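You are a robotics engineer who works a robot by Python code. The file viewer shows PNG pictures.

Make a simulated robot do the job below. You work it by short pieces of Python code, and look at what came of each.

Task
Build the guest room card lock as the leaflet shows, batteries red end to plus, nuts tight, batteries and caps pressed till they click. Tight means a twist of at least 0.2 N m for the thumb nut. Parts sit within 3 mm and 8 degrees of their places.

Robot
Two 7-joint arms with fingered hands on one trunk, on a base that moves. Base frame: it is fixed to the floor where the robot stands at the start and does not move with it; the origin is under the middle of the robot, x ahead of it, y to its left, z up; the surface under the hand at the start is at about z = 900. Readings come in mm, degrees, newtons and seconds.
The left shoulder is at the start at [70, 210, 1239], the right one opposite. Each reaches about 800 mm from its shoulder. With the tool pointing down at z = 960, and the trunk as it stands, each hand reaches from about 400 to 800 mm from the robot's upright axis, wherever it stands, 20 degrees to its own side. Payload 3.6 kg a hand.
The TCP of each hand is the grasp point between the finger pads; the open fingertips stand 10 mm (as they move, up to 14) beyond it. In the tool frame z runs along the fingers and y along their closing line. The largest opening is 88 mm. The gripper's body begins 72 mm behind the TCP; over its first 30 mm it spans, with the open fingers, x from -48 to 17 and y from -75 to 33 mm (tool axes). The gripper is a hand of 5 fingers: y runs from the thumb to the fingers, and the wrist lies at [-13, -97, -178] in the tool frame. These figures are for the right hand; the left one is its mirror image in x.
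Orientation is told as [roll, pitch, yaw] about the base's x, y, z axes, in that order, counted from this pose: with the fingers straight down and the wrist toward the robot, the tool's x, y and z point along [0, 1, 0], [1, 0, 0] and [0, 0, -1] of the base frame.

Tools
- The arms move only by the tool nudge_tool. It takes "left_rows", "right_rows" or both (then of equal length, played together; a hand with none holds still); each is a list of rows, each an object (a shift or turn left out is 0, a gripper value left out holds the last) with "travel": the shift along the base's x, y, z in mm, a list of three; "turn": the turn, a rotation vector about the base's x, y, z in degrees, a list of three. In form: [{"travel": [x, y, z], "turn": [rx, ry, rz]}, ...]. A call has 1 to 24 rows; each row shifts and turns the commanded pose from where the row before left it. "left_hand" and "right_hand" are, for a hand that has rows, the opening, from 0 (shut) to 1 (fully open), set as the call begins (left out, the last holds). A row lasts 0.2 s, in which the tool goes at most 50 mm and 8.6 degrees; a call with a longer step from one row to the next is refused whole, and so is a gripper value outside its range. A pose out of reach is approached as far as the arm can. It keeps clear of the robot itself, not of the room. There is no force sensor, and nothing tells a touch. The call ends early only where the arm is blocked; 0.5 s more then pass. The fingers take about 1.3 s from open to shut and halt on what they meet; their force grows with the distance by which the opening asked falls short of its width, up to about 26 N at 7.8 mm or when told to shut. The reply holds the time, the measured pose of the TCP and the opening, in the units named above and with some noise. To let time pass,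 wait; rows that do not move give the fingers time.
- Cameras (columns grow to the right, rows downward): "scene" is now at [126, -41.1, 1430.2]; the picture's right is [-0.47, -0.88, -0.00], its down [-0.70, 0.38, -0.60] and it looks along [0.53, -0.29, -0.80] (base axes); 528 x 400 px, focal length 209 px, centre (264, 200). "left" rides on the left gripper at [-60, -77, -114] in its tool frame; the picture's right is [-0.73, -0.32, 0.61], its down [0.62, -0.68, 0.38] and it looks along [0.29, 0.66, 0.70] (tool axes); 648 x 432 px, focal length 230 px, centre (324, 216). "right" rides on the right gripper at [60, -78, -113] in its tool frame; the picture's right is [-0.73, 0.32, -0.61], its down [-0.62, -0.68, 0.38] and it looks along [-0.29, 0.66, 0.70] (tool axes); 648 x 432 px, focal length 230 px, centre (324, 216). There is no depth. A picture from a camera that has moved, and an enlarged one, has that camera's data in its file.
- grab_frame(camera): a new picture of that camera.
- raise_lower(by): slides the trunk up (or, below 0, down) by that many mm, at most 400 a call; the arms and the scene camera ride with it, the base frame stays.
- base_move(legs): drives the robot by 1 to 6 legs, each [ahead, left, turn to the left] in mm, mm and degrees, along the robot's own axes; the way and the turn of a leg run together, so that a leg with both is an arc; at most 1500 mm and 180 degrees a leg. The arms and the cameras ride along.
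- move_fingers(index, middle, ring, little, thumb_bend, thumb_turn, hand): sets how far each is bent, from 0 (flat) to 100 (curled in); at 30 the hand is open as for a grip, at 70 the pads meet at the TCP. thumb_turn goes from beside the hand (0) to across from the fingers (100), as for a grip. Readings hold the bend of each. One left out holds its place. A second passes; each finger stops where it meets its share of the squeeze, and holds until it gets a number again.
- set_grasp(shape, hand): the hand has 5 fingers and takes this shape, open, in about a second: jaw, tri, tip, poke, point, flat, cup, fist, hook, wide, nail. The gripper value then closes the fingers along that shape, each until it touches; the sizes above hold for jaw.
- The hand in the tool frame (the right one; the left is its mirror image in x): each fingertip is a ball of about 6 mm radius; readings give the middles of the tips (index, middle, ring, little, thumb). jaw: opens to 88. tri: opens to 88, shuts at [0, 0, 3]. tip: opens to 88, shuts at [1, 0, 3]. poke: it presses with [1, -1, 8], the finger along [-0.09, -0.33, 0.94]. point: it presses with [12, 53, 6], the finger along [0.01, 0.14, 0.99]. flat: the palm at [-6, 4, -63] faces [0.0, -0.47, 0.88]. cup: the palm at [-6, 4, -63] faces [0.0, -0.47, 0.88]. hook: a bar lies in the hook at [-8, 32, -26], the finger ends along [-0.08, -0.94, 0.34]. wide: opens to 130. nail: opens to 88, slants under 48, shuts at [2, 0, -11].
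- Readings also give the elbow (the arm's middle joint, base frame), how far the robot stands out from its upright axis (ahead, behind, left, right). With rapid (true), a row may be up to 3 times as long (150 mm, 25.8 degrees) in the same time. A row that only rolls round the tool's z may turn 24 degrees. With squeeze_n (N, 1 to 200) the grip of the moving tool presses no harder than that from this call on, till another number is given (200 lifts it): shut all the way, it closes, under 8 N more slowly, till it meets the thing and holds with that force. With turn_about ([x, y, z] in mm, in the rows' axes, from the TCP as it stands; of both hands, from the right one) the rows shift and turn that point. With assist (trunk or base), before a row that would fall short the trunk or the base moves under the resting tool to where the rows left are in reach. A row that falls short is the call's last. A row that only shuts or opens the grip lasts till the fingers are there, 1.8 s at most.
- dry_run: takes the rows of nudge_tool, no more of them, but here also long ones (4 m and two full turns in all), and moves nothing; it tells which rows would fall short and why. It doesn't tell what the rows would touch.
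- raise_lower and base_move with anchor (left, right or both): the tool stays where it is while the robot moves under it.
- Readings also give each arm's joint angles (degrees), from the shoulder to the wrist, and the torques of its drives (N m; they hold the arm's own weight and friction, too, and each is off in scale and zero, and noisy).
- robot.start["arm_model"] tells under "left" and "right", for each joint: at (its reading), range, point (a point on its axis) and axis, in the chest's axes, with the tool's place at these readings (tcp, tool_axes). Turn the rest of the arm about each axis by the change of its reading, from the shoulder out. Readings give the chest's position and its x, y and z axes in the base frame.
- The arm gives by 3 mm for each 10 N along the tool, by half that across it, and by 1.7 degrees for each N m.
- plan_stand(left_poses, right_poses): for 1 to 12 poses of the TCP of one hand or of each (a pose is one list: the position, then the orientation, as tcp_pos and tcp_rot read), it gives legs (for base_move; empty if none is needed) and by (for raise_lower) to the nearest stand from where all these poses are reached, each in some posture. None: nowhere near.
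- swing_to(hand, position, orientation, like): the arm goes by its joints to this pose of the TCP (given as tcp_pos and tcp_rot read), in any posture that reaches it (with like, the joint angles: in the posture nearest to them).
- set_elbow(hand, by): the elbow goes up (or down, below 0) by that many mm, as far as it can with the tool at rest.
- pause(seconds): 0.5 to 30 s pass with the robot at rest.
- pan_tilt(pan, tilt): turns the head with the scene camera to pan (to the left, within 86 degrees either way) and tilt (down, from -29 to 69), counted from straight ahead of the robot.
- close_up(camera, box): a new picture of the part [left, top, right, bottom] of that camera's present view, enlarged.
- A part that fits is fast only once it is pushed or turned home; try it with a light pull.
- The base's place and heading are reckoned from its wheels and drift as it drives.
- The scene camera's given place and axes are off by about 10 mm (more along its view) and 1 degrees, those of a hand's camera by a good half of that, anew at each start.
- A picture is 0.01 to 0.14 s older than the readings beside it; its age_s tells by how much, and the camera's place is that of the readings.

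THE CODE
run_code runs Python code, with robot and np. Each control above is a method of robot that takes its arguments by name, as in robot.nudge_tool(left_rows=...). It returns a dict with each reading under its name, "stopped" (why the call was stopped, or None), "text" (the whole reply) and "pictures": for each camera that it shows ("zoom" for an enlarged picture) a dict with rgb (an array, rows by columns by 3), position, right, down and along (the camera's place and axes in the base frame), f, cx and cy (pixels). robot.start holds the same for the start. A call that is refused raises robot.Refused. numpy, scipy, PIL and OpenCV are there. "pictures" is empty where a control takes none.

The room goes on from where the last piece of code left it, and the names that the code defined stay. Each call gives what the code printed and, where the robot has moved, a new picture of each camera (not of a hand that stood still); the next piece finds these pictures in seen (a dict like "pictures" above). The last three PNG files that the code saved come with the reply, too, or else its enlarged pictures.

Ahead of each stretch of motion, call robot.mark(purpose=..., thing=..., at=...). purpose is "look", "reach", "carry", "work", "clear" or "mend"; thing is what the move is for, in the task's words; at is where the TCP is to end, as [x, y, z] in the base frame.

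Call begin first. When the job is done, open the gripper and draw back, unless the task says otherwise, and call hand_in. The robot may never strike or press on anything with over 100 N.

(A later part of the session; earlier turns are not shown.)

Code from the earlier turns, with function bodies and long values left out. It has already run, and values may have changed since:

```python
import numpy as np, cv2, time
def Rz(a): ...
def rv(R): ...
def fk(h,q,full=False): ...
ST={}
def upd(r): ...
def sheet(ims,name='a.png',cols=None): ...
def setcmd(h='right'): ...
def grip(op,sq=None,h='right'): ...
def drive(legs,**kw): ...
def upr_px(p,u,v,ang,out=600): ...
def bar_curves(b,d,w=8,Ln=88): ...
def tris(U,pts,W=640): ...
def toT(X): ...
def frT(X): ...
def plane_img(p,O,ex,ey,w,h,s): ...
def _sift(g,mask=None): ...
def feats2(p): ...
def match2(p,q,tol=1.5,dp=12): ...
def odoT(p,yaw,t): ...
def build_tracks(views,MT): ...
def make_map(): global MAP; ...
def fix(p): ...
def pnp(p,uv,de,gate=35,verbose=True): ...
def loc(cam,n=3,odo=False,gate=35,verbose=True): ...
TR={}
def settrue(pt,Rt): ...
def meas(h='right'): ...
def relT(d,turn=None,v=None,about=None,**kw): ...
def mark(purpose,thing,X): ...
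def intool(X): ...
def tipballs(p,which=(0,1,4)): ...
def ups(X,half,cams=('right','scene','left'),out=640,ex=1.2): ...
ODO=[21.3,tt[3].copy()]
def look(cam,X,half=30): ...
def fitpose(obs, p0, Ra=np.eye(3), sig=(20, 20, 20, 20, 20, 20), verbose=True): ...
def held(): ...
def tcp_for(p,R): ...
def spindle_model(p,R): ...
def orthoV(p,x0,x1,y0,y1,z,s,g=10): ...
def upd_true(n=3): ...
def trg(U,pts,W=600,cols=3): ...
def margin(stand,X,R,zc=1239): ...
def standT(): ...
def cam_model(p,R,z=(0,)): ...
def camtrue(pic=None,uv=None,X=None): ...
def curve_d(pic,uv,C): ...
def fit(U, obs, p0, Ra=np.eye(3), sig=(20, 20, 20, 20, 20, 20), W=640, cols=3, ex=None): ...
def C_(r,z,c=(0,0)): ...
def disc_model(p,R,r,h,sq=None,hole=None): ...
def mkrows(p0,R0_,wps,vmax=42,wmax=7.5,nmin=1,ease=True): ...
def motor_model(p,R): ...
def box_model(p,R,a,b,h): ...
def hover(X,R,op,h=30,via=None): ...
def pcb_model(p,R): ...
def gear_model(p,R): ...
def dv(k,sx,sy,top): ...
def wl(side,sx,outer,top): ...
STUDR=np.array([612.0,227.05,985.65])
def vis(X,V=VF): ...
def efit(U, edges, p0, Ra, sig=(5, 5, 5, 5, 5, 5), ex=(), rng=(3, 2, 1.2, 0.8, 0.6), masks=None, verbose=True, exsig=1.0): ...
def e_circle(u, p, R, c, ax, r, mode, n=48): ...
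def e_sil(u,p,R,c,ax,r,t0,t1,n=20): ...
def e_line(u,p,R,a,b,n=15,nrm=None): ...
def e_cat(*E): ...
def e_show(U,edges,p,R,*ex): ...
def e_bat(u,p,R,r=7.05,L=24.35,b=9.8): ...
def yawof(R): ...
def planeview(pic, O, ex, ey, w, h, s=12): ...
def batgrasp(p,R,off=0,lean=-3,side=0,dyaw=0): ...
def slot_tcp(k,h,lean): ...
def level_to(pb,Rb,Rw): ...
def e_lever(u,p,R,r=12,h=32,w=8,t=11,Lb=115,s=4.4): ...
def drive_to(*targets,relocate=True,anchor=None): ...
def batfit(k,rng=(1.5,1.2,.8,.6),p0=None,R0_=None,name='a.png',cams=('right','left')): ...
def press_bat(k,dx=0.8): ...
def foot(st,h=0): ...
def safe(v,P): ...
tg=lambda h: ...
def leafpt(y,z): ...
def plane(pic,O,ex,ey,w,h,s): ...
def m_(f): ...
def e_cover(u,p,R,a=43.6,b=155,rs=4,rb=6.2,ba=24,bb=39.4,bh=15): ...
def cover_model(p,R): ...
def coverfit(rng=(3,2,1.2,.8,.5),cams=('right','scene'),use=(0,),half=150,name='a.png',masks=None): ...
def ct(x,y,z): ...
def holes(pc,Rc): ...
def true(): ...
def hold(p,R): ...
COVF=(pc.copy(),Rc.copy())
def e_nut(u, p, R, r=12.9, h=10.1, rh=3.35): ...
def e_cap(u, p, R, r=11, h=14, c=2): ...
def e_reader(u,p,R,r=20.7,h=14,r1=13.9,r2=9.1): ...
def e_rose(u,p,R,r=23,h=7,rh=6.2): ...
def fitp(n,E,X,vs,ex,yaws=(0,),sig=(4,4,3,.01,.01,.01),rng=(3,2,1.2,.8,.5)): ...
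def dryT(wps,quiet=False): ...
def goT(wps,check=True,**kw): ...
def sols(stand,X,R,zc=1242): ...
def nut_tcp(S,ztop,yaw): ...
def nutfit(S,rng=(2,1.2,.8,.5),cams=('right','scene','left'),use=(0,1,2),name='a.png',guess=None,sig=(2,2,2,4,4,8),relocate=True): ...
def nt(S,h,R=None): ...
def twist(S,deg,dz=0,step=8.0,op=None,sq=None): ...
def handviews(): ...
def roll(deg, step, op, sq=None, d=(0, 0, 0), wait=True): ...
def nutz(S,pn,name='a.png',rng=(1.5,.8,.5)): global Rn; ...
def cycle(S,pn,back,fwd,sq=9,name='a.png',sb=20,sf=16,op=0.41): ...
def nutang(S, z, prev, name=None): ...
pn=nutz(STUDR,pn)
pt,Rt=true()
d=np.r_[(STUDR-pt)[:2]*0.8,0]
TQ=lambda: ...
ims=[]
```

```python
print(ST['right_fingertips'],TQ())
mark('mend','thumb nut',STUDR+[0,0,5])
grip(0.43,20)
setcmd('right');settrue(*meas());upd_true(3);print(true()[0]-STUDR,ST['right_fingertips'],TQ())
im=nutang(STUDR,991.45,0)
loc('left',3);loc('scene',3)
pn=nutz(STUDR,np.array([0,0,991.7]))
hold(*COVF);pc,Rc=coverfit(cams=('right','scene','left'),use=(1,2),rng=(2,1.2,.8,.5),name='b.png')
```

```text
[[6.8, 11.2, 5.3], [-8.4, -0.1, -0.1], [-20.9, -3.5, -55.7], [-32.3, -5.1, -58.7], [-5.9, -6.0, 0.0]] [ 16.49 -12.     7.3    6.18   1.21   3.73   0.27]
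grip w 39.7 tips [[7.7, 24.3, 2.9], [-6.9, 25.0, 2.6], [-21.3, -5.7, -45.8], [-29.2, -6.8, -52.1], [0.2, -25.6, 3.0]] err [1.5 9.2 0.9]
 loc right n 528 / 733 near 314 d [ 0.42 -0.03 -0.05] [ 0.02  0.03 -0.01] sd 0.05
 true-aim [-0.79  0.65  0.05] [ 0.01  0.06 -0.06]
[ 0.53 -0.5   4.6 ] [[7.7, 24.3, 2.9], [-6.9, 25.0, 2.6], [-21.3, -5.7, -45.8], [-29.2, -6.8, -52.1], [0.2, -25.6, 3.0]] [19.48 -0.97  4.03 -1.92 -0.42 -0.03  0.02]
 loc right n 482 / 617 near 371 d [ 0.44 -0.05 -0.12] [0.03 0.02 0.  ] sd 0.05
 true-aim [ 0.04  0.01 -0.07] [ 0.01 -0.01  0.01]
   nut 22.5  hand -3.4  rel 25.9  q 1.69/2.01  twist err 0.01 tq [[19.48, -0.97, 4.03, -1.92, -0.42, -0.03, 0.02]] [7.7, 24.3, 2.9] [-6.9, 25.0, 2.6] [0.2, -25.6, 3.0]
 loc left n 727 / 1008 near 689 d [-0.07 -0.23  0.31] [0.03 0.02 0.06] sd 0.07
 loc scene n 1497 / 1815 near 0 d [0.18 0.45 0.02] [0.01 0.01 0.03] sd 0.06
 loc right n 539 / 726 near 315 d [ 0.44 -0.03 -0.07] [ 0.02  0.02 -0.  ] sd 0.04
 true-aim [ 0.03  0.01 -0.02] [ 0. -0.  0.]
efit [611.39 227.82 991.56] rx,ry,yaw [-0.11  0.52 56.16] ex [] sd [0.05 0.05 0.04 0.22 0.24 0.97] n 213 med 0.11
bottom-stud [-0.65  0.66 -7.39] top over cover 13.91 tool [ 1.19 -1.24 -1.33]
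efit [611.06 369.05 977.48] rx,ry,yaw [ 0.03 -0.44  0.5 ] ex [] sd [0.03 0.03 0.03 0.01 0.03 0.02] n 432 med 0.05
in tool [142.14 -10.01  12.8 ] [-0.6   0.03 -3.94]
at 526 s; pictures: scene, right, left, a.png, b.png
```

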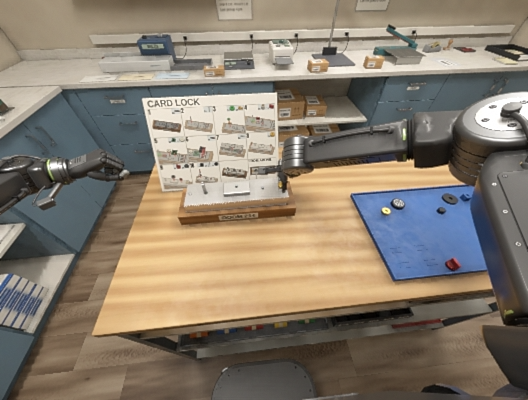

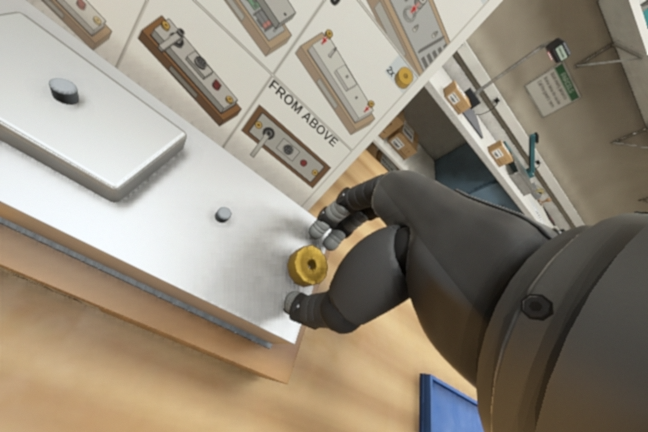

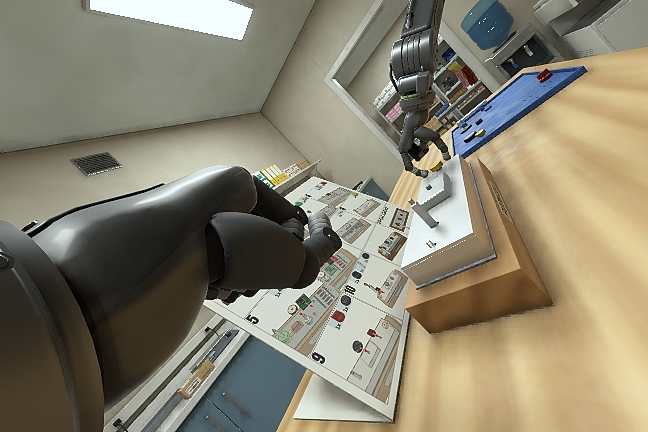

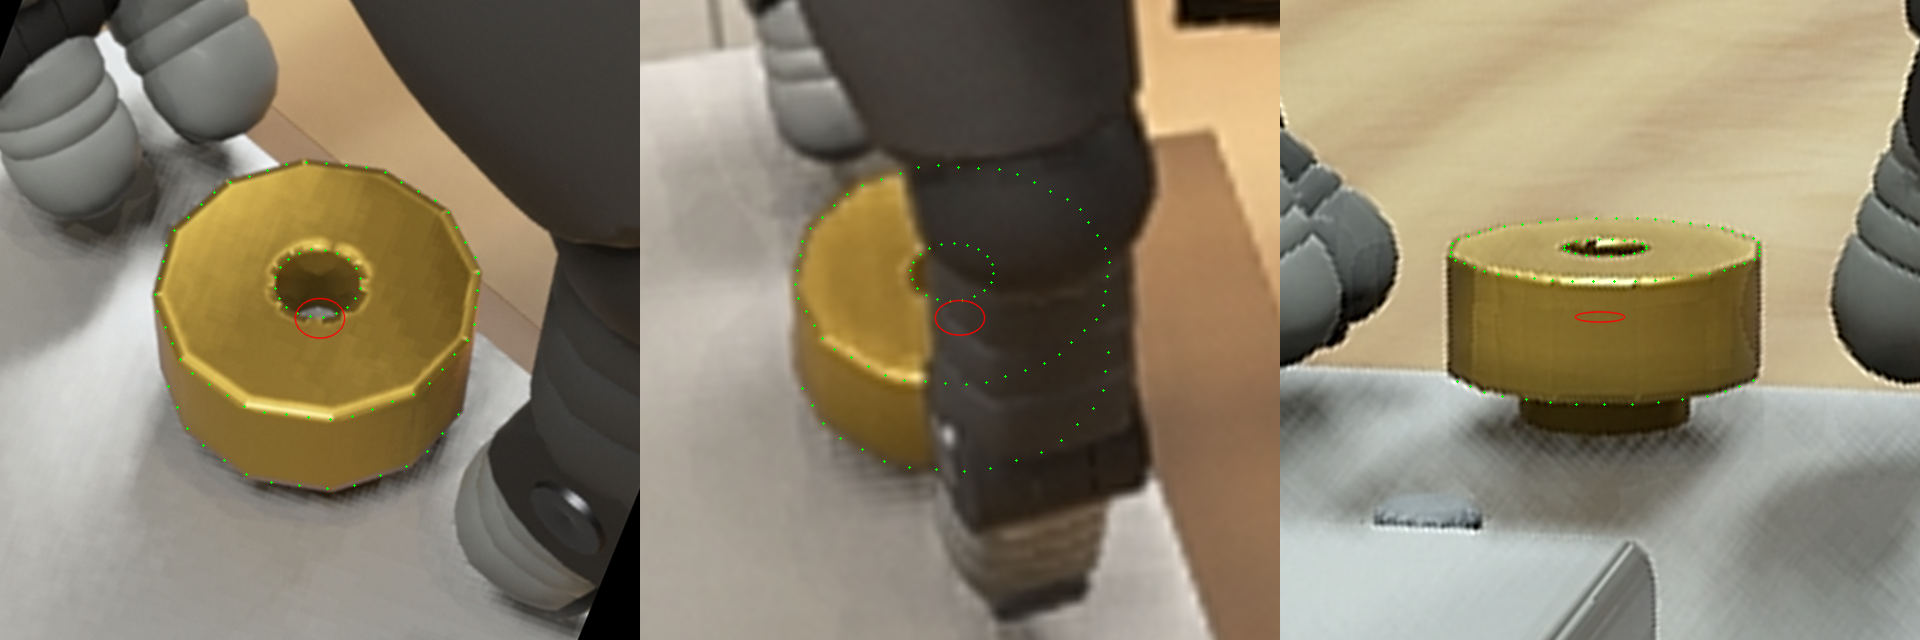

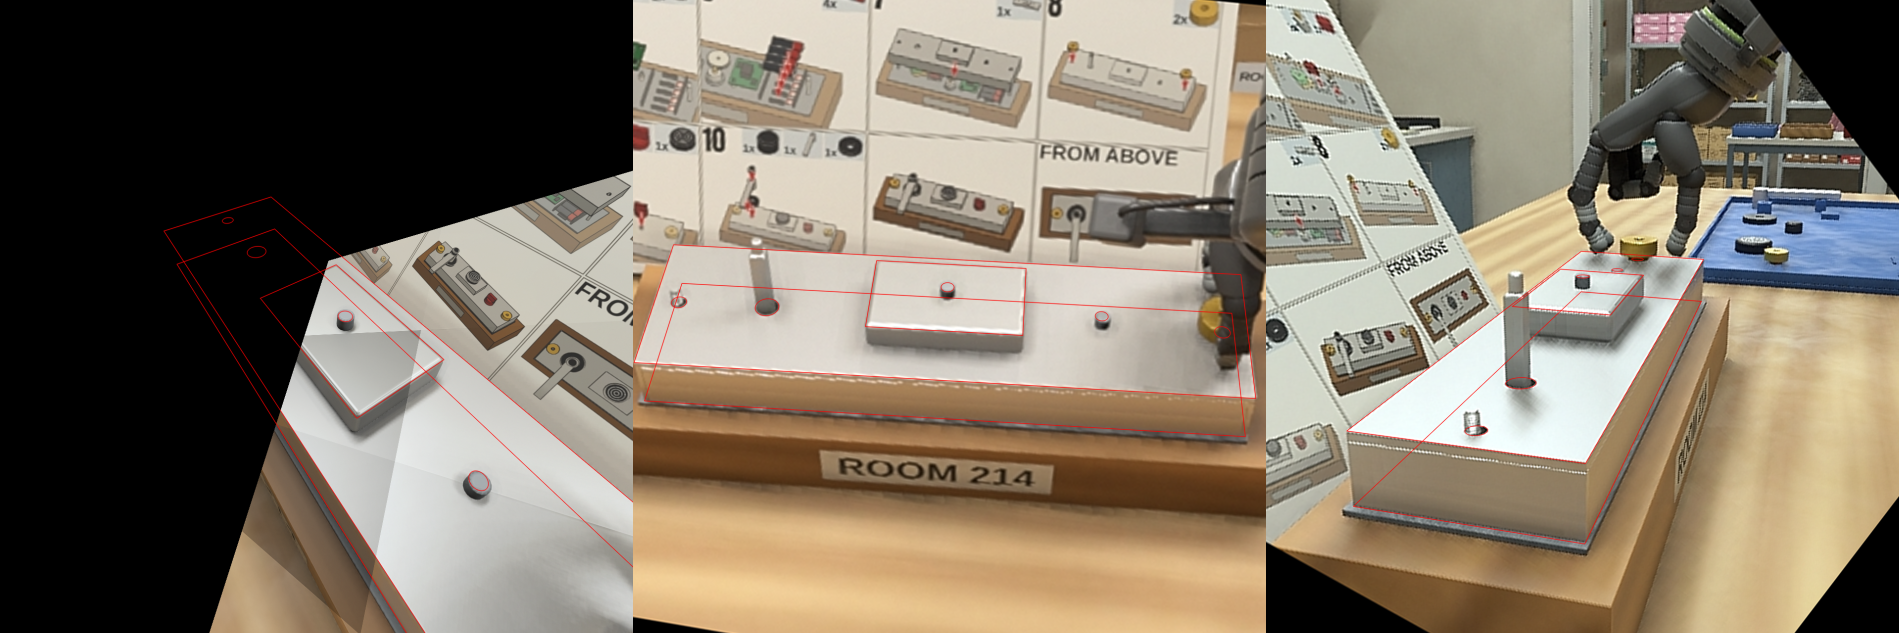

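```python
import inspect
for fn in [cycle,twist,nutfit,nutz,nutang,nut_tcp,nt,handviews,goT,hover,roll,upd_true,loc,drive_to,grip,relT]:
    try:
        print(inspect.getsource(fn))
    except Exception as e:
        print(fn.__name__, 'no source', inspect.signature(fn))
print(true(), meas(), standT())
```

```text
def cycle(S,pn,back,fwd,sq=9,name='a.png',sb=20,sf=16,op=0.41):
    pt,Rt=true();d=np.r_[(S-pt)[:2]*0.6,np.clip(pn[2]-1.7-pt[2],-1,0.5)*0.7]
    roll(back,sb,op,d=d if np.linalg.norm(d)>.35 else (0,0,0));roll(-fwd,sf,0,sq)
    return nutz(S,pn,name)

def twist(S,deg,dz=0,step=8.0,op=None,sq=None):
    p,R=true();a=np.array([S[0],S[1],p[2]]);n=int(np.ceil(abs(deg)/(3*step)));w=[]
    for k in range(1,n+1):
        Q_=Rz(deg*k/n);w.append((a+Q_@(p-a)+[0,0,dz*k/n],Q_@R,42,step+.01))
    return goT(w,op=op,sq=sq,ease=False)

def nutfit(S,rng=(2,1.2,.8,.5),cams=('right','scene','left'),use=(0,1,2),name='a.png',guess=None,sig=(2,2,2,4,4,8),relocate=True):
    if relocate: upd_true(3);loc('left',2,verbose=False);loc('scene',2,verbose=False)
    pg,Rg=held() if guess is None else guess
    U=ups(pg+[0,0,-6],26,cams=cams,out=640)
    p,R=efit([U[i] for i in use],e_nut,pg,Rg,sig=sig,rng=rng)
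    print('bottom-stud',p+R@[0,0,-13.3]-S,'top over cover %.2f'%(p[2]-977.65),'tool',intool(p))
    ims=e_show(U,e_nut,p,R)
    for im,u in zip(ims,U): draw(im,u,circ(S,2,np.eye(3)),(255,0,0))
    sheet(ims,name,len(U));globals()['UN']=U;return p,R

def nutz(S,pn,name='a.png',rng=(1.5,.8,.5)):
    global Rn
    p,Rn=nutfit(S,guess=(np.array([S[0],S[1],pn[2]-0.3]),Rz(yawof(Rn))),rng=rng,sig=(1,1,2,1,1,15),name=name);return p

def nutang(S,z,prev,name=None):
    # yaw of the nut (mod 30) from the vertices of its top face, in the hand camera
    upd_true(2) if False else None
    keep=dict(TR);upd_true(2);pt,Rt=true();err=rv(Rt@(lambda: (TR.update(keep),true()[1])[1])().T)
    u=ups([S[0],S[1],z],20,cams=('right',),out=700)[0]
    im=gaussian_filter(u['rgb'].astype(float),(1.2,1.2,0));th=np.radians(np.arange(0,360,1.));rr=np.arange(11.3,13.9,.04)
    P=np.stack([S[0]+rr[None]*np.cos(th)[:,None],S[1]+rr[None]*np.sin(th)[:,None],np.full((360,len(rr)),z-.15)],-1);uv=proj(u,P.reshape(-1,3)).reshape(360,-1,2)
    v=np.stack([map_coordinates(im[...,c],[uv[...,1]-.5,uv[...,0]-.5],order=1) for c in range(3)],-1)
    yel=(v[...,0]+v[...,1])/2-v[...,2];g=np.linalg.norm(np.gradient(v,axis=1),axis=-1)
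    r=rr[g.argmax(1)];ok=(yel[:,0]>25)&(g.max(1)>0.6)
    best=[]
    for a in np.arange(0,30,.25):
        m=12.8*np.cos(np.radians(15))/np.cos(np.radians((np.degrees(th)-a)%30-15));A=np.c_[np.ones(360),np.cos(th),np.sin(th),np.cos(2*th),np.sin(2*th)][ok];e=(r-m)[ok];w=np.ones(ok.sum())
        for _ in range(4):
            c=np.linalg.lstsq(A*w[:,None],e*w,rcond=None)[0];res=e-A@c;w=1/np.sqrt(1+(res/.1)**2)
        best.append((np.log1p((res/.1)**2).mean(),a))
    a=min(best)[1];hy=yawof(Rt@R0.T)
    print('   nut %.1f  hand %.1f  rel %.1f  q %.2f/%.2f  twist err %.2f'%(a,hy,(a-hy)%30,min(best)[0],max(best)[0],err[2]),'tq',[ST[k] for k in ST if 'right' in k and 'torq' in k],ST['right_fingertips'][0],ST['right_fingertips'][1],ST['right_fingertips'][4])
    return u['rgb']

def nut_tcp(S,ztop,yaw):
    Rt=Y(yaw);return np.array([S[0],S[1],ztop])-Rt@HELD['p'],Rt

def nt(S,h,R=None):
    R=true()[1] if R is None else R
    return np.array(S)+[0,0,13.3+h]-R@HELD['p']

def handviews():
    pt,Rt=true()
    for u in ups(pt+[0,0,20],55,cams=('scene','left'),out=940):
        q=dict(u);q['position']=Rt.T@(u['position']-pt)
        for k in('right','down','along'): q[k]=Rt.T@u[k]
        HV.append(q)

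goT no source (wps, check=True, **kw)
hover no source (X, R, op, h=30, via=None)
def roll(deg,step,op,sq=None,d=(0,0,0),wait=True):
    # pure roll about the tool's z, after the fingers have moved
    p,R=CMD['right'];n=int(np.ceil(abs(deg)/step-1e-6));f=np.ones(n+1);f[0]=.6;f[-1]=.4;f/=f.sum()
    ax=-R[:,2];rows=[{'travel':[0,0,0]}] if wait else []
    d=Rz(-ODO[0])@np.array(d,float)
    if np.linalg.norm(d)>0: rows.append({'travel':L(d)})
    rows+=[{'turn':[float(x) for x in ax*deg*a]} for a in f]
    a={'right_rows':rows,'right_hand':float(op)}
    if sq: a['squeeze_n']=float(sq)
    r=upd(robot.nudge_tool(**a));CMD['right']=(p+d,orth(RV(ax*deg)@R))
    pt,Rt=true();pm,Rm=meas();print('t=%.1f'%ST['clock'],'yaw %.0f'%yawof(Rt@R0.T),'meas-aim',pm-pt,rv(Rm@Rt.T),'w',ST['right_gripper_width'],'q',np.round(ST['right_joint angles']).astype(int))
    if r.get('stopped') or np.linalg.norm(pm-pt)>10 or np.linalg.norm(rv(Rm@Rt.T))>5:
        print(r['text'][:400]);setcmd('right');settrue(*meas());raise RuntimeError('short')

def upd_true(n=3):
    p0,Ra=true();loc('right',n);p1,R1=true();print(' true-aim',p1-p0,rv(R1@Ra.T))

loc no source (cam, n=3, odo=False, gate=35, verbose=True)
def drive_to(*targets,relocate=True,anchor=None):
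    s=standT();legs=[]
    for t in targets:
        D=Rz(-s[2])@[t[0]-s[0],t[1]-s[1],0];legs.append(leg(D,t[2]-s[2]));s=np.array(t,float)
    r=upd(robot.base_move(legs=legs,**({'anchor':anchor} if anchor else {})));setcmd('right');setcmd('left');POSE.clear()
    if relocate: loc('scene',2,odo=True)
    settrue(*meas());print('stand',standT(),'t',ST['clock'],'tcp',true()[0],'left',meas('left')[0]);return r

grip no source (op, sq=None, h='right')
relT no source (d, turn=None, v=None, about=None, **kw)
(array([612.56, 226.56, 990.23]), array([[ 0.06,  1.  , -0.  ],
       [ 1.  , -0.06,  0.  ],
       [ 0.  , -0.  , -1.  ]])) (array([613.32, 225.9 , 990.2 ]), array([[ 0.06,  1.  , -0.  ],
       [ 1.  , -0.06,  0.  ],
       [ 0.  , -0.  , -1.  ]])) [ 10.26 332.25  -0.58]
at 526 s; pictures: none, as the robot has not moved
```

```python
names=[k for k,v in globals().items() if callable(v) and getattr(v,'__module__',None) in ('__main__',None,'builtins') and not k.startswith('_')]
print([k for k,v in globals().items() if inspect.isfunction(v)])
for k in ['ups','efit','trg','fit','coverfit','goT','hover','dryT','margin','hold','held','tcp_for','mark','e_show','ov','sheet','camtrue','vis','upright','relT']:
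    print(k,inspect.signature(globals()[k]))
print(ST.keys())
print(standT(),ODO)
a=robot.grab_frame(camera='scene')
from PIL import Image
Image.fromarray(a['pictures']['scene']['rgb']).resize((1056,800)).save('a.png')
```

```text
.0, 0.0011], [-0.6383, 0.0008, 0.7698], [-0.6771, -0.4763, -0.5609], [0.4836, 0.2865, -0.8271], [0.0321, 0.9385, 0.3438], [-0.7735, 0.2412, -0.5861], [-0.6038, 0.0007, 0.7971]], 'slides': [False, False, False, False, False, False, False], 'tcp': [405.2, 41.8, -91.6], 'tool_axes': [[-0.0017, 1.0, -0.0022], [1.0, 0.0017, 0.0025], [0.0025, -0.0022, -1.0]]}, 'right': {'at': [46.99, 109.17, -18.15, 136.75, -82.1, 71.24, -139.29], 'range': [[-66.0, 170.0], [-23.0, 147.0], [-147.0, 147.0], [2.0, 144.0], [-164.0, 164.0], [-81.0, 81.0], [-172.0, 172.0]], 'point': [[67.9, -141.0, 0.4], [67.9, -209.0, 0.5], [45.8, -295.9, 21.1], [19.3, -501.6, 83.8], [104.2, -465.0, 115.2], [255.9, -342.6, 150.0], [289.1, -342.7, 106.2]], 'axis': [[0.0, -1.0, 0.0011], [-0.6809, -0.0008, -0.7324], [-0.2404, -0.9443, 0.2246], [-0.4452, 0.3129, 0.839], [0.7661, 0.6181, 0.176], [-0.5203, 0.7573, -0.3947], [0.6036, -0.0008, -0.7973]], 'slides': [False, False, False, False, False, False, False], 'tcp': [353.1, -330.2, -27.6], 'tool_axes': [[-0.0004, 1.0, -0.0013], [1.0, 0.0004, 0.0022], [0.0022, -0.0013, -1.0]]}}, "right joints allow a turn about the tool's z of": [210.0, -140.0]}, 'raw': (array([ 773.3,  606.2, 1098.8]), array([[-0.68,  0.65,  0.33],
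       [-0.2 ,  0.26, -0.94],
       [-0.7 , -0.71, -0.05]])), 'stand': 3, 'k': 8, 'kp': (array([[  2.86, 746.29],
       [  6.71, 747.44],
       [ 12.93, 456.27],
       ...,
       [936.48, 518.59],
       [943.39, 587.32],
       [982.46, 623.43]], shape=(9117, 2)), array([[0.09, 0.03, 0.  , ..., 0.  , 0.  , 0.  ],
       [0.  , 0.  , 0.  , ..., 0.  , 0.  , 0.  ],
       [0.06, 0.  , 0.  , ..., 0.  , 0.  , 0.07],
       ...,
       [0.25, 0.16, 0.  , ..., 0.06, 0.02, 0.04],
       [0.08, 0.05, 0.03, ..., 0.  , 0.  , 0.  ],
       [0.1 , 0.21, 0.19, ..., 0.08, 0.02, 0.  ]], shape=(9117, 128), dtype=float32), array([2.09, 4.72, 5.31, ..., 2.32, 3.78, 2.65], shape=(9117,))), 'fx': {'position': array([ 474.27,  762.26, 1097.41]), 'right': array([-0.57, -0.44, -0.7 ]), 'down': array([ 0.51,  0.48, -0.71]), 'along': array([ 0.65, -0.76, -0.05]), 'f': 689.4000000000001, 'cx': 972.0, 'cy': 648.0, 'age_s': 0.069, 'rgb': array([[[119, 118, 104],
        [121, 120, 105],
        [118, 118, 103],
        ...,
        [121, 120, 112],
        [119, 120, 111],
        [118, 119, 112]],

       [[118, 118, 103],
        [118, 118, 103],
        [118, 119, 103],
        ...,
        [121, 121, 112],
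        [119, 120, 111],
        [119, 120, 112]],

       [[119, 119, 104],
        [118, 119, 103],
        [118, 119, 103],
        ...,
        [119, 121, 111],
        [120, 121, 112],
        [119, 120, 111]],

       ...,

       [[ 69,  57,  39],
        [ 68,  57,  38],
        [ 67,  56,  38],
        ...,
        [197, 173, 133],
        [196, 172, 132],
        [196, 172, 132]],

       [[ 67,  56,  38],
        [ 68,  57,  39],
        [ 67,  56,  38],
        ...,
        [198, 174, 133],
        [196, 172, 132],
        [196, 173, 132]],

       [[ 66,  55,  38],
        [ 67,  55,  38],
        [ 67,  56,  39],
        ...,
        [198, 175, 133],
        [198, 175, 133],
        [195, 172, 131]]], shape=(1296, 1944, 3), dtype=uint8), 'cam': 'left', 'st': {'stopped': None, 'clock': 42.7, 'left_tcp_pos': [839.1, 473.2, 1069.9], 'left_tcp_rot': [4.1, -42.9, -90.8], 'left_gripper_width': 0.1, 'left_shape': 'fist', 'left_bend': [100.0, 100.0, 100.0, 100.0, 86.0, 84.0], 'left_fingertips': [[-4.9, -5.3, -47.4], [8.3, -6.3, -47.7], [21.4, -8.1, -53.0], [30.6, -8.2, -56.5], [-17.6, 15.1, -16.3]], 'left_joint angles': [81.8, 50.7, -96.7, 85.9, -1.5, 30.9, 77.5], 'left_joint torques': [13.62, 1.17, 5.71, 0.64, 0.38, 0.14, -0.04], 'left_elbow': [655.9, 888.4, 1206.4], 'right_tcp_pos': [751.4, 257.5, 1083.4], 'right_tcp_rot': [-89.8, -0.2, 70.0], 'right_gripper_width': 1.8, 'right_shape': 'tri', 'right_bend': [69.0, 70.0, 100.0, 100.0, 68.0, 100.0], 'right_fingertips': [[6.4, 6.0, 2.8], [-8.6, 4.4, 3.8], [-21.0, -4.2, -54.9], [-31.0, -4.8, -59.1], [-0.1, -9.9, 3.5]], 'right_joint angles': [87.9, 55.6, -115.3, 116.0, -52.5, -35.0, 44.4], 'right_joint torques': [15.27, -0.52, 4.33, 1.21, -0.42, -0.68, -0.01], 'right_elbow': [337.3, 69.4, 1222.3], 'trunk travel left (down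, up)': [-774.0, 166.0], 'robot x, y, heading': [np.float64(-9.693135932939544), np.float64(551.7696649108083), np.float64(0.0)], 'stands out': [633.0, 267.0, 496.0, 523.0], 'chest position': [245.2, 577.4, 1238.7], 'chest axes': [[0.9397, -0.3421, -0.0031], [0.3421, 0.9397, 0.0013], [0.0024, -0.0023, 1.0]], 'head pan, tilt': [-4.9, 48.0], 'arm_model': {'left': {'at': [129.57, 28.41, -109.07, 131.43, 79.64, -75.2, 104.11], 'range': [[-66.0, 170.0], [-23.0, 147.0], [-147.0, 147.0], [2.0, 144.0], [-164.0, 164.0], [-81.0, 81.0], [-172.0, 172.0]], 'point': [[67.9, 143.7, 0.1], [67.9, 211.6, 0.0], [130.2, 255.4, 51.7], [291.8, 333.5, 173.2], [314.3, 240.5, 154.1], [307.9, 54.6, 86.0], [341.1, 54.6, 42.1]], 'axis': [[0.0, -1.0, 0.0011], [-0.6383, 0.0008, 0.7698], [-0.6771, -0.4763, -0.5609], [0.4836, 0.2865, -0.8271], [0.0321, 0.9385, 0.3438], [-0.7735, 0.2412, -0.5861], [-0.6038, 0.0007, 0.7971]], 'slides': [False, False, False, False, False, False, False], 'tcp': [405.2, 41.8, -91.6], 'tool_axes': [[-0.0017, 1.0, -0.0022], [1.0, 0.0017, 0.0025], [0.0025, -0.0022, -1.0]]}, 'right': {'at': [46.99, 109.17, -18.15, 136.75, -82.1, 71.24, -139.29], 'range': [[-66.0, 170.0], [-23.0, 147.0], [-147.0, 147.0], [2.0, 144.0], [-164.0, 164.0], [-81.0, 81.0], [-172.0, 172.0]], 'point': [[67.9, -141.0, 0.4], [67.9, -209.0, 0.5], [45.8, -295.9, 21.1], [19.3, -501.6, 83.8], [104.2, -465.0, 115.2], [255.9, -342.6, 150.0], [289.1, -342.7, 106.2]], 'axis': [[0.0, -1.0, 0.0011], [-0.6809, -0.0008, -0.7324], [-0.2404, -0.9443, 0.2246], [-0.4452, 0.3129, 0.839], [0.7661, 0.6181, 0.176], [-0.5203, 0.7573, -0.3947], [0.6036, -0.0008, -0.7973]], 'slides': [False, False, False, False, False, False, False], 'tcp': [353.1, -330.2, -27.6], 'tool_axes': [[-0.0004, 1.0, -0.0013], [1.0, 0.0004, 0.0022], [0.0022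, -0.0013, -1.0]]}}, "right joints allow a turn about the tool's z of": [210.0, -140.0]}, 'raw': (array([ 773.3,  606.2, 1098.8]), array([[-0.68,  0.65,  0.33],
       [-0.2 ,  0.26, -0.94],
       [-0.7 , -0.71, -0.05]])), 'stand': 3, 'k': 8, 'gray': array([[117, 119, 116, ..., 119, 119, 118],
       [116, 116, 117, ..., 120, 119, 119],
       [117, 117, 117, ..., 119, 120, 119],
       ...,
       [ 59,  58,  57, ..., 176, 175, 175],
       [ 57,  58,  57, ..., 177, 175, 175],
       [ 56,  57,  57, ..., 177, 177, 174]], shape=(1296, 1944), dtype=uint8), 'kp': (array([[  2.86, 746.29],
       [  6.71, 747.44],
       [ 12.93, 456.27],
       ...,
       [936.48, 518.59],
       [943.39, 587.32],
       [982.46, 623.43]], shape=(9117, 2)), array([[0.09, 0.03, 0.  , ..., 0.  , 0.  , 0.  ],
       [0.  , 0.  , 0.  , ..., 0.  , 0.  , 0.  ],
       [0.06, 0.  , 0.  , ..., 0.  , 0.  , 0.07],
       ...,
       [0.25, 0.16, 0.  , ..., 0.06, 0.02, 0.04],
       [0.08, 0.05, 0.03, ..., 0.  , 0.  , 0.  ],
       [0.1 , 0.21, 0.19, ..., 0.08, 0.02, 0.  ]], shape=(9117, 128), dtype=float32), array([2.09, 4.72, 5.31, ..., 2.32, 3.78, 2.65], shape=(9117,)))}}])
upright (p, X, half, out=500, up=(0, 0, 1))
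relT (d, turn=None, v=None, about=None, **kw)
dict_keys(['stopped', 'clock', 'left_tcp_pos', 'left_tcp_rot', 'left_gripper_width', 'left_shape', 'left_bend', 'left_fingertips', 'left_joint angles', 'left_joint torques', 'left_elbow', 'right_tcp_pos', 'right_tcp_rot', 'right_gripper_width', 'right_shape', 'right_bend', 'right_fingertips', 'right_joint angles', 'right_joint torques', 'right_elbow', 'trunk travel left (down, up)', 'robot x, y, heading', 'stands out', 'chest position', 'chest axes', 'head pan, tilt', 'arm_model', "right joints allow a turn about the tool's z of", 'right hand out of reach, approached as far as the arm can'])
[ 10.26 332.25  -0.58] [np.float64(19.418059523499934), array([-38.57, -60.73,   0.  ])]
at 526 s; pictures: a.png
```

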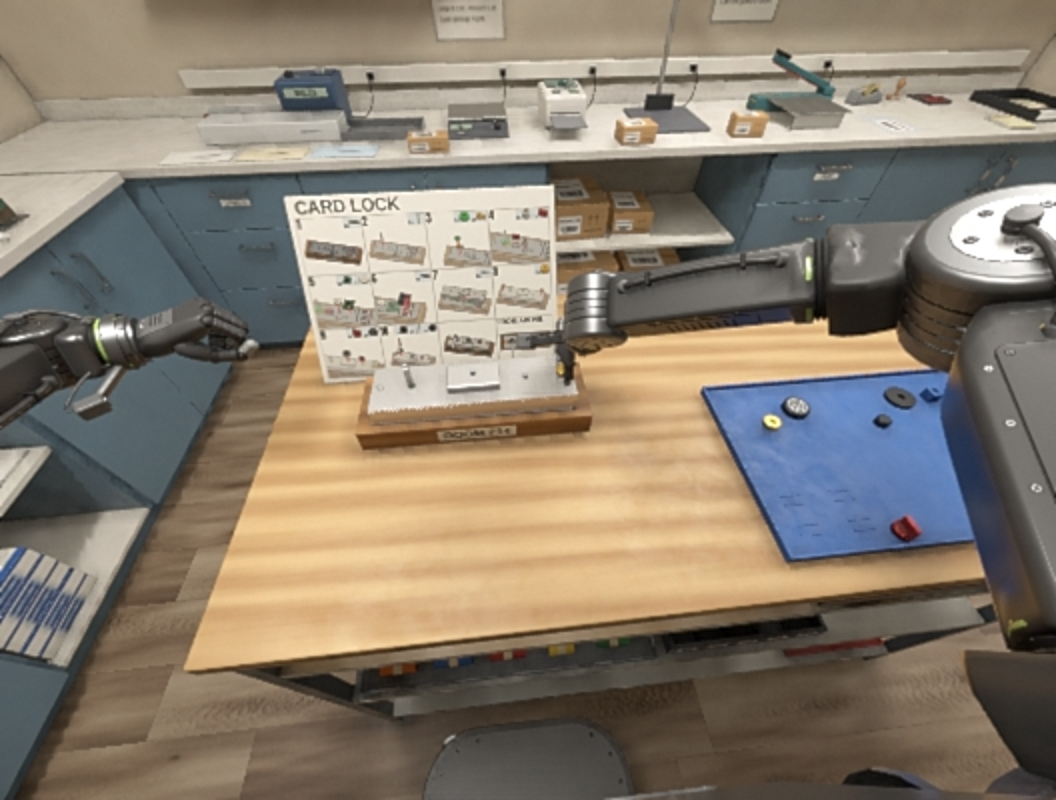

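```python
def sg(f):
    s=inspect.signature(f);o=[]
    for n,p in s.parameters.items():
        d=p.default
        if d is inspect._empty: o.append(str(p))
        else:
            r=repr(d);o.append(n+'='+(r if len(r)<40 else '...'))
    return f.__name__+'('+','.join(o)+')'
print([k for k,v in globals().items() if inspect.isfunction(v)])
for k in ['ups','efit','trg','fit','coverfit','goT','hover','dryT','margin','hold','held','tcp_for','mark','e_show','ov','sheet','camtrue','vis','upright','relT','e_circle','e_sil','e_line','e_cat','proj','draw','circ','sols','TQ','intool']:
    print(sg(globals()[k]))
```

```text
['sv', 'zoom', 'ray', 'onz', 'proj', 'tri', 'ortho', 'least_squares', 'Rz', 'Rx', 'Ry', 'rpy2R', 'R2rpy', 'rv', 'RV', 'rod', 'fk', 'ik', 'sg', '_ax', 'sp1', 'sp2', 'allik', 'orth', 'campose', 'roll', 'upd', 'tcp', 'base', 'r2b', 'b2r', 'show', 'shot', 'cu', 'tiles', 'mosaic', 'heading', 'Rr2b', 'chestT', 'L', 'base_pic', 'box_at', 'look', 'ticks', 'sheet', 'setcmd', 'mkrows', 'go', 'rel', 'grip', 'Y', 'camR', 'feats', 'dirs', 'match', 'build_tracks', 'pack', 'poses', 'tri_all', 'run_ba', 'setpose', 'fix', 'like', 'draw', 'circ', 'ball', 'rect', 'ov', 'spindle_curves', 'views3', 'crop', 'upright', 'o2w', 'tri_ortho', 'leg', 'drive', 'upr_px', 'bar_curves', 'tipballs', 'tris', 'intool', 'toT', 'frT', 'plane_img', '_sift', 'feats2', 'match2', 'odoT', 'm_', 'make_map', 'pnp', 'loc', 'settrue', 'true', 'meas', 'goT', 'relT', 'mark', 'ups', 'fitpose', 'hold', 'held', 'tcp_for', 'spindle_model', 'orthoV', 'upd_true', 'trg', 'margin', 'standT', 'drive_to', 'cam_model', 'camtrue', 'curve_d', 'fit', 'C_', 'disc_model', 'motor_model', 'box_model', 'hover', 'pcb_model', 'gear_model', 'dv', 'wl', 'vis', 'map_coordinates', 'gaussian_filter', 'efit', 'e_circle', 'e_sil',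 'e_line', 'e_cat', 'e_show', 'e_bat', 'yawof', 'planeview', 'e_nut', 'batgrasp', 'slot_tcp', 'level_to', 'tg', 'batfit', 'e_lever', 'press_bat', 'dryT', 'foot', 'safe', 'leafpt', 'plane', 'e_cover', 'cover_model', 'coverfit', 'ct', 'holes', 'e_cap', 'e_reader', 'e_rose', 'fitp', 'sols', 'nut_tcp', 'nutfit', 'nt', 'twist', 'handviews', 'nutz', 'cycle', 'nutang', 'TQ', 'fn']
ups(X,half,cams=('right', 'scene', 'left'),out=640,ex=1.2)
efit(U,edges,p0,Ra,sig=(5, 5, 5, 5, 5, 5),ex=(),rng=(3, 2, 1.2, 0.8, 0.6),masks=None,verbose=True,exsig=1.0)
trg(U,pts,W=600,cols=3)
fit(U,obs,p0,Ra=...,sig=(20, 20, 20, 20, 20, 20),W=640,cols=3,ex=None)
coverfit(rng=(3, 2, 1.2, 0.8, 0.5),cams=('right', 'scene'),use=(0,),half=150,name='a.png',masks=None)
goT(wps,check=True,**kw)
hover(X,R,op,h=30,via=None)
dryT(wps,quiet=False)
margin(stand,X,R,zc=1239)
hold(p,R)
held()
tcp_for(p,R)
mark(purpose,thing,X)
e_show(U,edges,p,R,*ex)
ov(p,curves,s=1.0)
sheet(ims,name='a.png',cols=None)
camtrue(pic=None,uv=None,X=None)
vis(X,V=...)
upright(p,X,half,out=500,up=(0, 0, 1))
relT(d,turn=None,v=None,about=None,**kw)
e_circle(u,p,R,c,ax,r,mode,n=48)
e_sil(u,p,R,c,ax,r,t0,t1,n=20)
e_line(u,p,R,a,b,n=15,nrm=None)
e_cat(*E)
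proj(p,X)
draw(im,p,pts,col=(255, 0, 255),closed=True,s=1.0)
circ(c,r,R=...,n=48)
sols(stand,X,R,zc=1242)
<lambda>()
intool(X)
at 526 s; pictures: none, as the robot has not moved
```

```python
def twm(n=3):
    keep=dict(TR);A=[];M=[];Q=[];J=[]
    pa,Ra=true()
    for k in range(n):
        loc('right',3,verbose=False);p,R=true();A.append(np.r_[p-pa,rv(R@Ra.T)])
        for j in range(6):
            r=upd(robot.grab_frame(camera='right'));pm,Rm=meas();M.append(np.r_[pm-pa,rv(Rm@Ra.T)]);Q.append(ST['right_joint torques']);J.append(ST['right_joint angles'])
    TR.update(keep)
    A,M,Q,J=map(np.array,(A,M,Q,J))
    print('cam ',A.mean(0),'sd',A.std(0));print('meas',M.mean(0),'sd',M.std(0));print('tq',Q.mean(0),'sd',Q.std(0));print('tips',ST['right_fingertips'][0],ST['right_fingertips'][1],ST['right_fingertips'][4],'clock',ST['clock'])
    return A.mean(0),M.mean(0),Q.mean(0),J.mean(0)
np.set_printoptions(precision=3,suppress=True)
m0=twm();m1=twm()
pn,Rn=nutfit(STUDR,guess=(np.array([611.39,227.82,991.5]),Rz(26)),rng=(1.5,.8,.5),sig=(1,1,2,1,1,15))
print(pn,true())
```

```text
cam  [-0.001  0.001 -0.009  0.002 -0.001  0.001] sd [0.009 0.005 0.009 0.002 0.002 0.001]
meas [ 0.761 -0.662 -0.03  -0.009 -0.056  0.06 ] sd [0. 0. 0. 0. 0. 0.]
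tq [19.48 -0.97  4.03 -1.92 -0.42 -0.03  0.02] sd [0. 0. 0. 0. 0. 0. 0.]
tips [7.7, 24.3, 2.9] [-6.9, 25.0, 2.6] [0.2, -25.6, 3.0] clock 526.1
cam  [-0.02  -0.006  0.01   0.001  0.     0.001] sd [0.013 0.005 0.009 0.003 0.002 0.   ]
meas [ 0.761 -0.662 -0.03  -0.009 -0.056  0.06 ] sd [0. 0. 0. 0. 0. 0.]
tq [19.48 -0.97  4.03 -1.92 -0.42 -0.03  0.02] sd [0. 0. 0. 0. 0. 0. 0.]
tips [7.7, 24.3, 2.9] [-6.9, 25.0, 2.6] [0.2, -25.6, 3.0] clock 526.1
 loc right n 543 / 729 near 322 d [ 0.44  -0.025 -0.06 ] [ 0.019  0.026 -0.004] sd 0.04
 true-aim [-0.009  0.     0.012] [-0.002  0.002  0.   ]
efit [611.385 227.818 991.572] rx,ry,yaw [-0.36   0.244 23.884] ex [] sd [0.044 0.045 0.038 0.205 0.235 0.947] n 224 med 0.10
bottom-stud [-0.633  0.669 -7.377] top over cover 13.92 tool [ 1.186 -1.244 -1.327]
[611.385 227.818 991.572] (array([612.551, 226.56 , 990.242]), array([[ 0.06 ,  0.998, -0.003],
       [ 0.998, -0.06 ,  0.   ],
       [ 0.   , -0.003, -1.   ]]))
at 526 s; pictures: a.png
```

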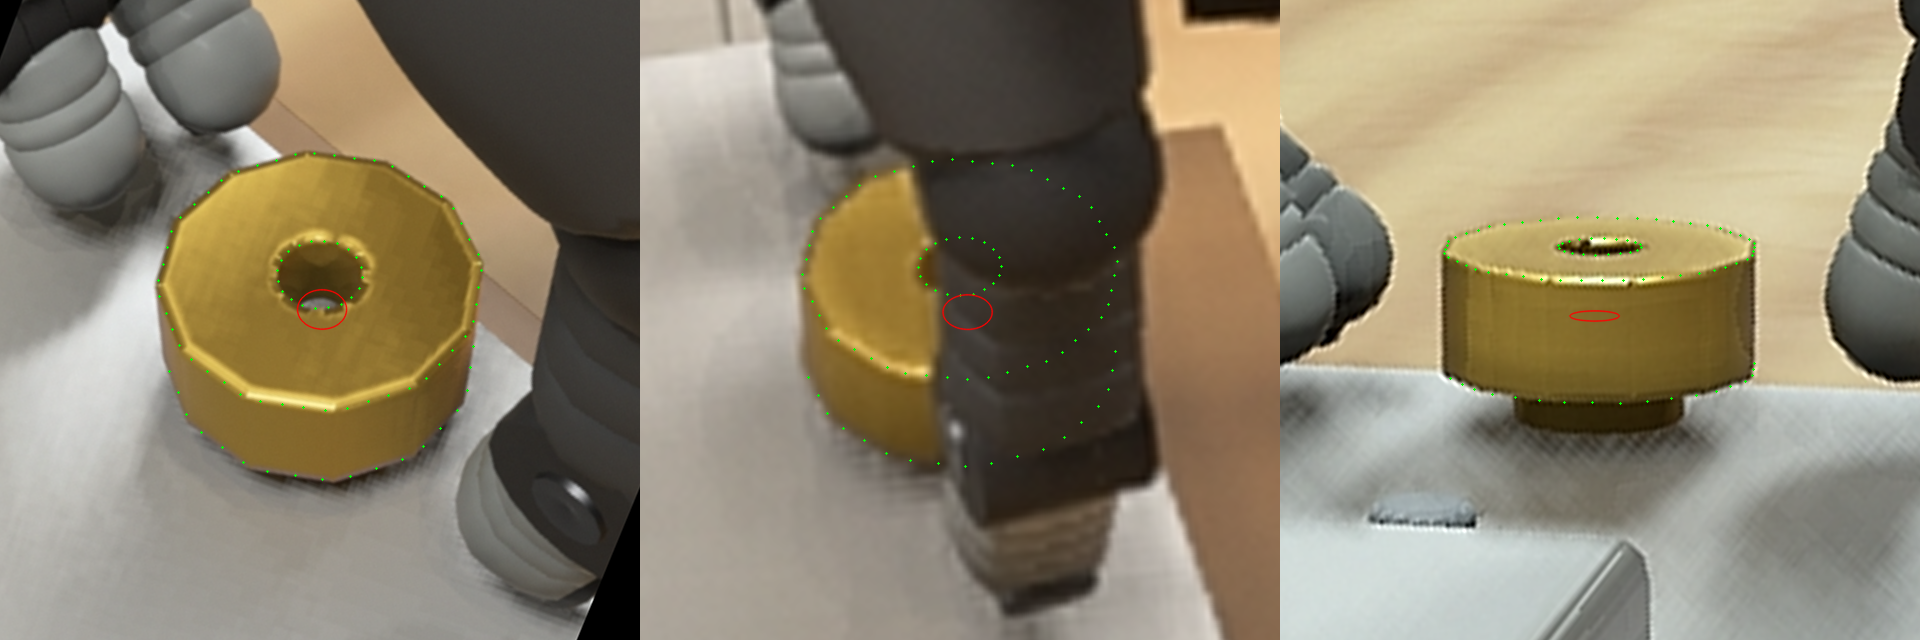

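```python
STUDR=np.array([611.39,227.82,985.65]);S=STUDR
pt,Rt=true();tgt=np.array([S[0],S[1],990.0])-Rt@np.array([-0.8,0,0])
mark('work','right thumb nut: tighten',tgt)
goT([(tgt,Rt,10)])
upd_true(3);print('nut in tool',intool(np.r_[S[:2],991.5]))
```

```text
t=526.8 aim [611.438 228.619 990.   ] meas-aim [-1.932  0.281 -0.1  ] [-0.008 -0.058  0.059] w 39.4 q [ 103   27 -121   94   59  -55   86]
 loc right n 536 / 738 near 324 d [ 1.247  0.233 -0.363] [ 0.058 -0.062 -0.017] sd 0.05
 true-aim [-0.85   0.57   0.953] [-0.001 -0.013 -0.041]
nut in tool [-1.317  0.882 -0.55 ]
at 527 s; pictures: scene, right, 3726_zoom.png, 3727_zoom.png, 3728_zoom.png
```

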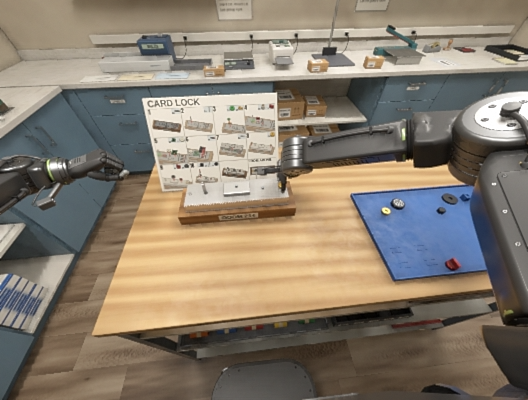

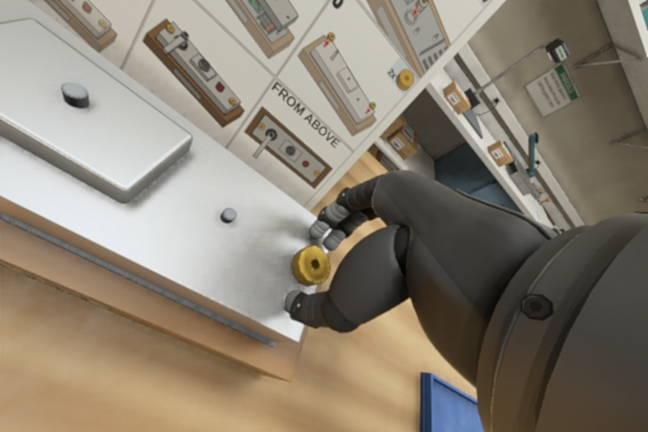

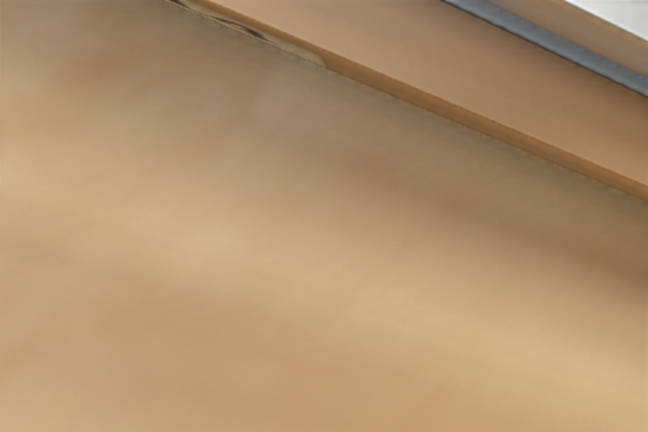

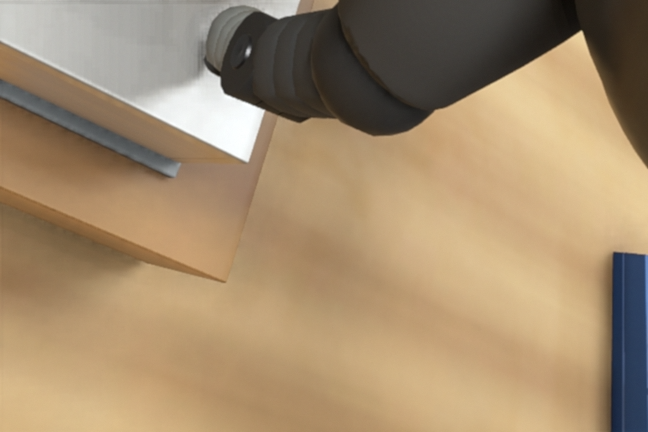

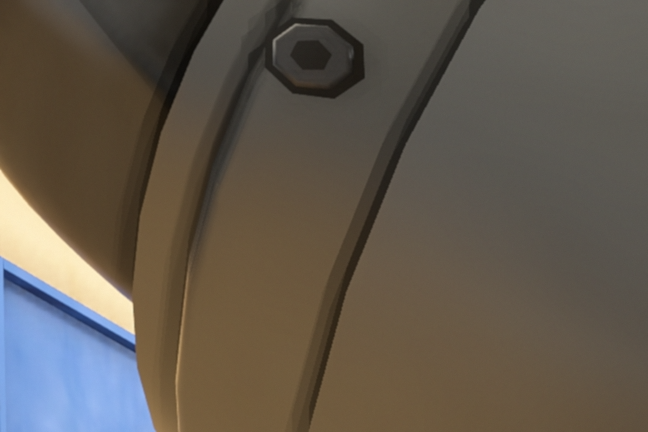

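```python
m0=twm(1);a0=nutang(S,991.55,0)
grip(0,20)
twist(S,-15,step=5)
m1=twm(1);a1=nutang(S,991.55,0)
sheet([a0,a1],'a.png',2)
```

```text
cam  [ 0.002 -0.008 -0.001 -0.001 -0.     0.001] sd [0. 0. 0. 0. 0. 0.]
meas [-1.082 -0.288 -1.053 -0.006 -0.046  0.1  ] sd [0. 0. 0. 0. 0. 0.]
tq [19.13 -0.73  4.08 -1.82 -0.43 -0.02  0.  ] sd [0. 0. 0. 0. 0. 0. 0.]
tips [7.7, 24.3, 2.9] [-6.9, 25.0, 2.6] [0.2, -25.6, 3.0] clock 526.8
 loc right n 488 / 616 near 381 d [ 1.253  0.147 -0.447] [ 0.078 -0.075 -0.   ] sd 0.06
 true-aim [ 0.053 -0.022 -0.09 ] [ 0.02  -0.013  0.017]
   nut 22.2  hand -3.5  rel 25.7  q 1.75/2.37  twist err 0.02 tq [[19.13, -0.73, 4.08, -1.82, -0.43, -0.02, 0.0]] [7.7, 24.3, 2.9] [-6.9, 25.0, 2.6] [0.2, -25.6, 3.0]
grip w 20.0 tips [[7.9, 13.7, 3.5], [-8.5, 15.0, 3.2], [-20.8, -5.9, -51.4], [-30.1, -6.5, -56.0], [0.9, -16.0, 2.2]] err [-1.834  2.089 -0.358]
t=529.8 aim [610.969 229.349 990.953] meas-aim [ 0.129  0.748 -0.753] [-0.05   0.179  0.101] w 18.1 q [ 102   23 -120   92   61  -64   99]
cam  [ 0.755  1.599 -0.259  0.069  0.177  0.166] sd [0. 0. 0. 0. 0. 0.]
meas [ 0.129  0.748 -0.753 -0.05   0.179  0.101] sd [0. 0. 0. 0. 0. 0.]
tq [18.39  2.34  2.75 -3.09 -0.15 -1.32 -0.05] sd [0. 0. 0. 0. 0. 0. 0.]
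tips [7.2, 12.9, 3.0] [-6.9, 16.6, 3.2] [-2.9, -16.3, 1.8] clock 529.8
 loc right n 388 / 519 near 281 d [-0.668  0.417 -0.463] [ 0.016 -0.033  0.076] sd 0.06
 true-aim [ 0.698  1.622 -0.267] [0.078 0.167 0.154]
   nut 23.8  hand -18.3  rel 12.1  q 1.28/1.89  twist err 0.15 tq [[18.39, 2.34, 2.75, -3.09, -0.15, -1.32, -0.05]] [7.2, 12.9, 3.0] [-6.9, 16.6, 3.2] [-2.9, -16.3, 1.8]
at 530 s; pictures: scene, right, a.png
```

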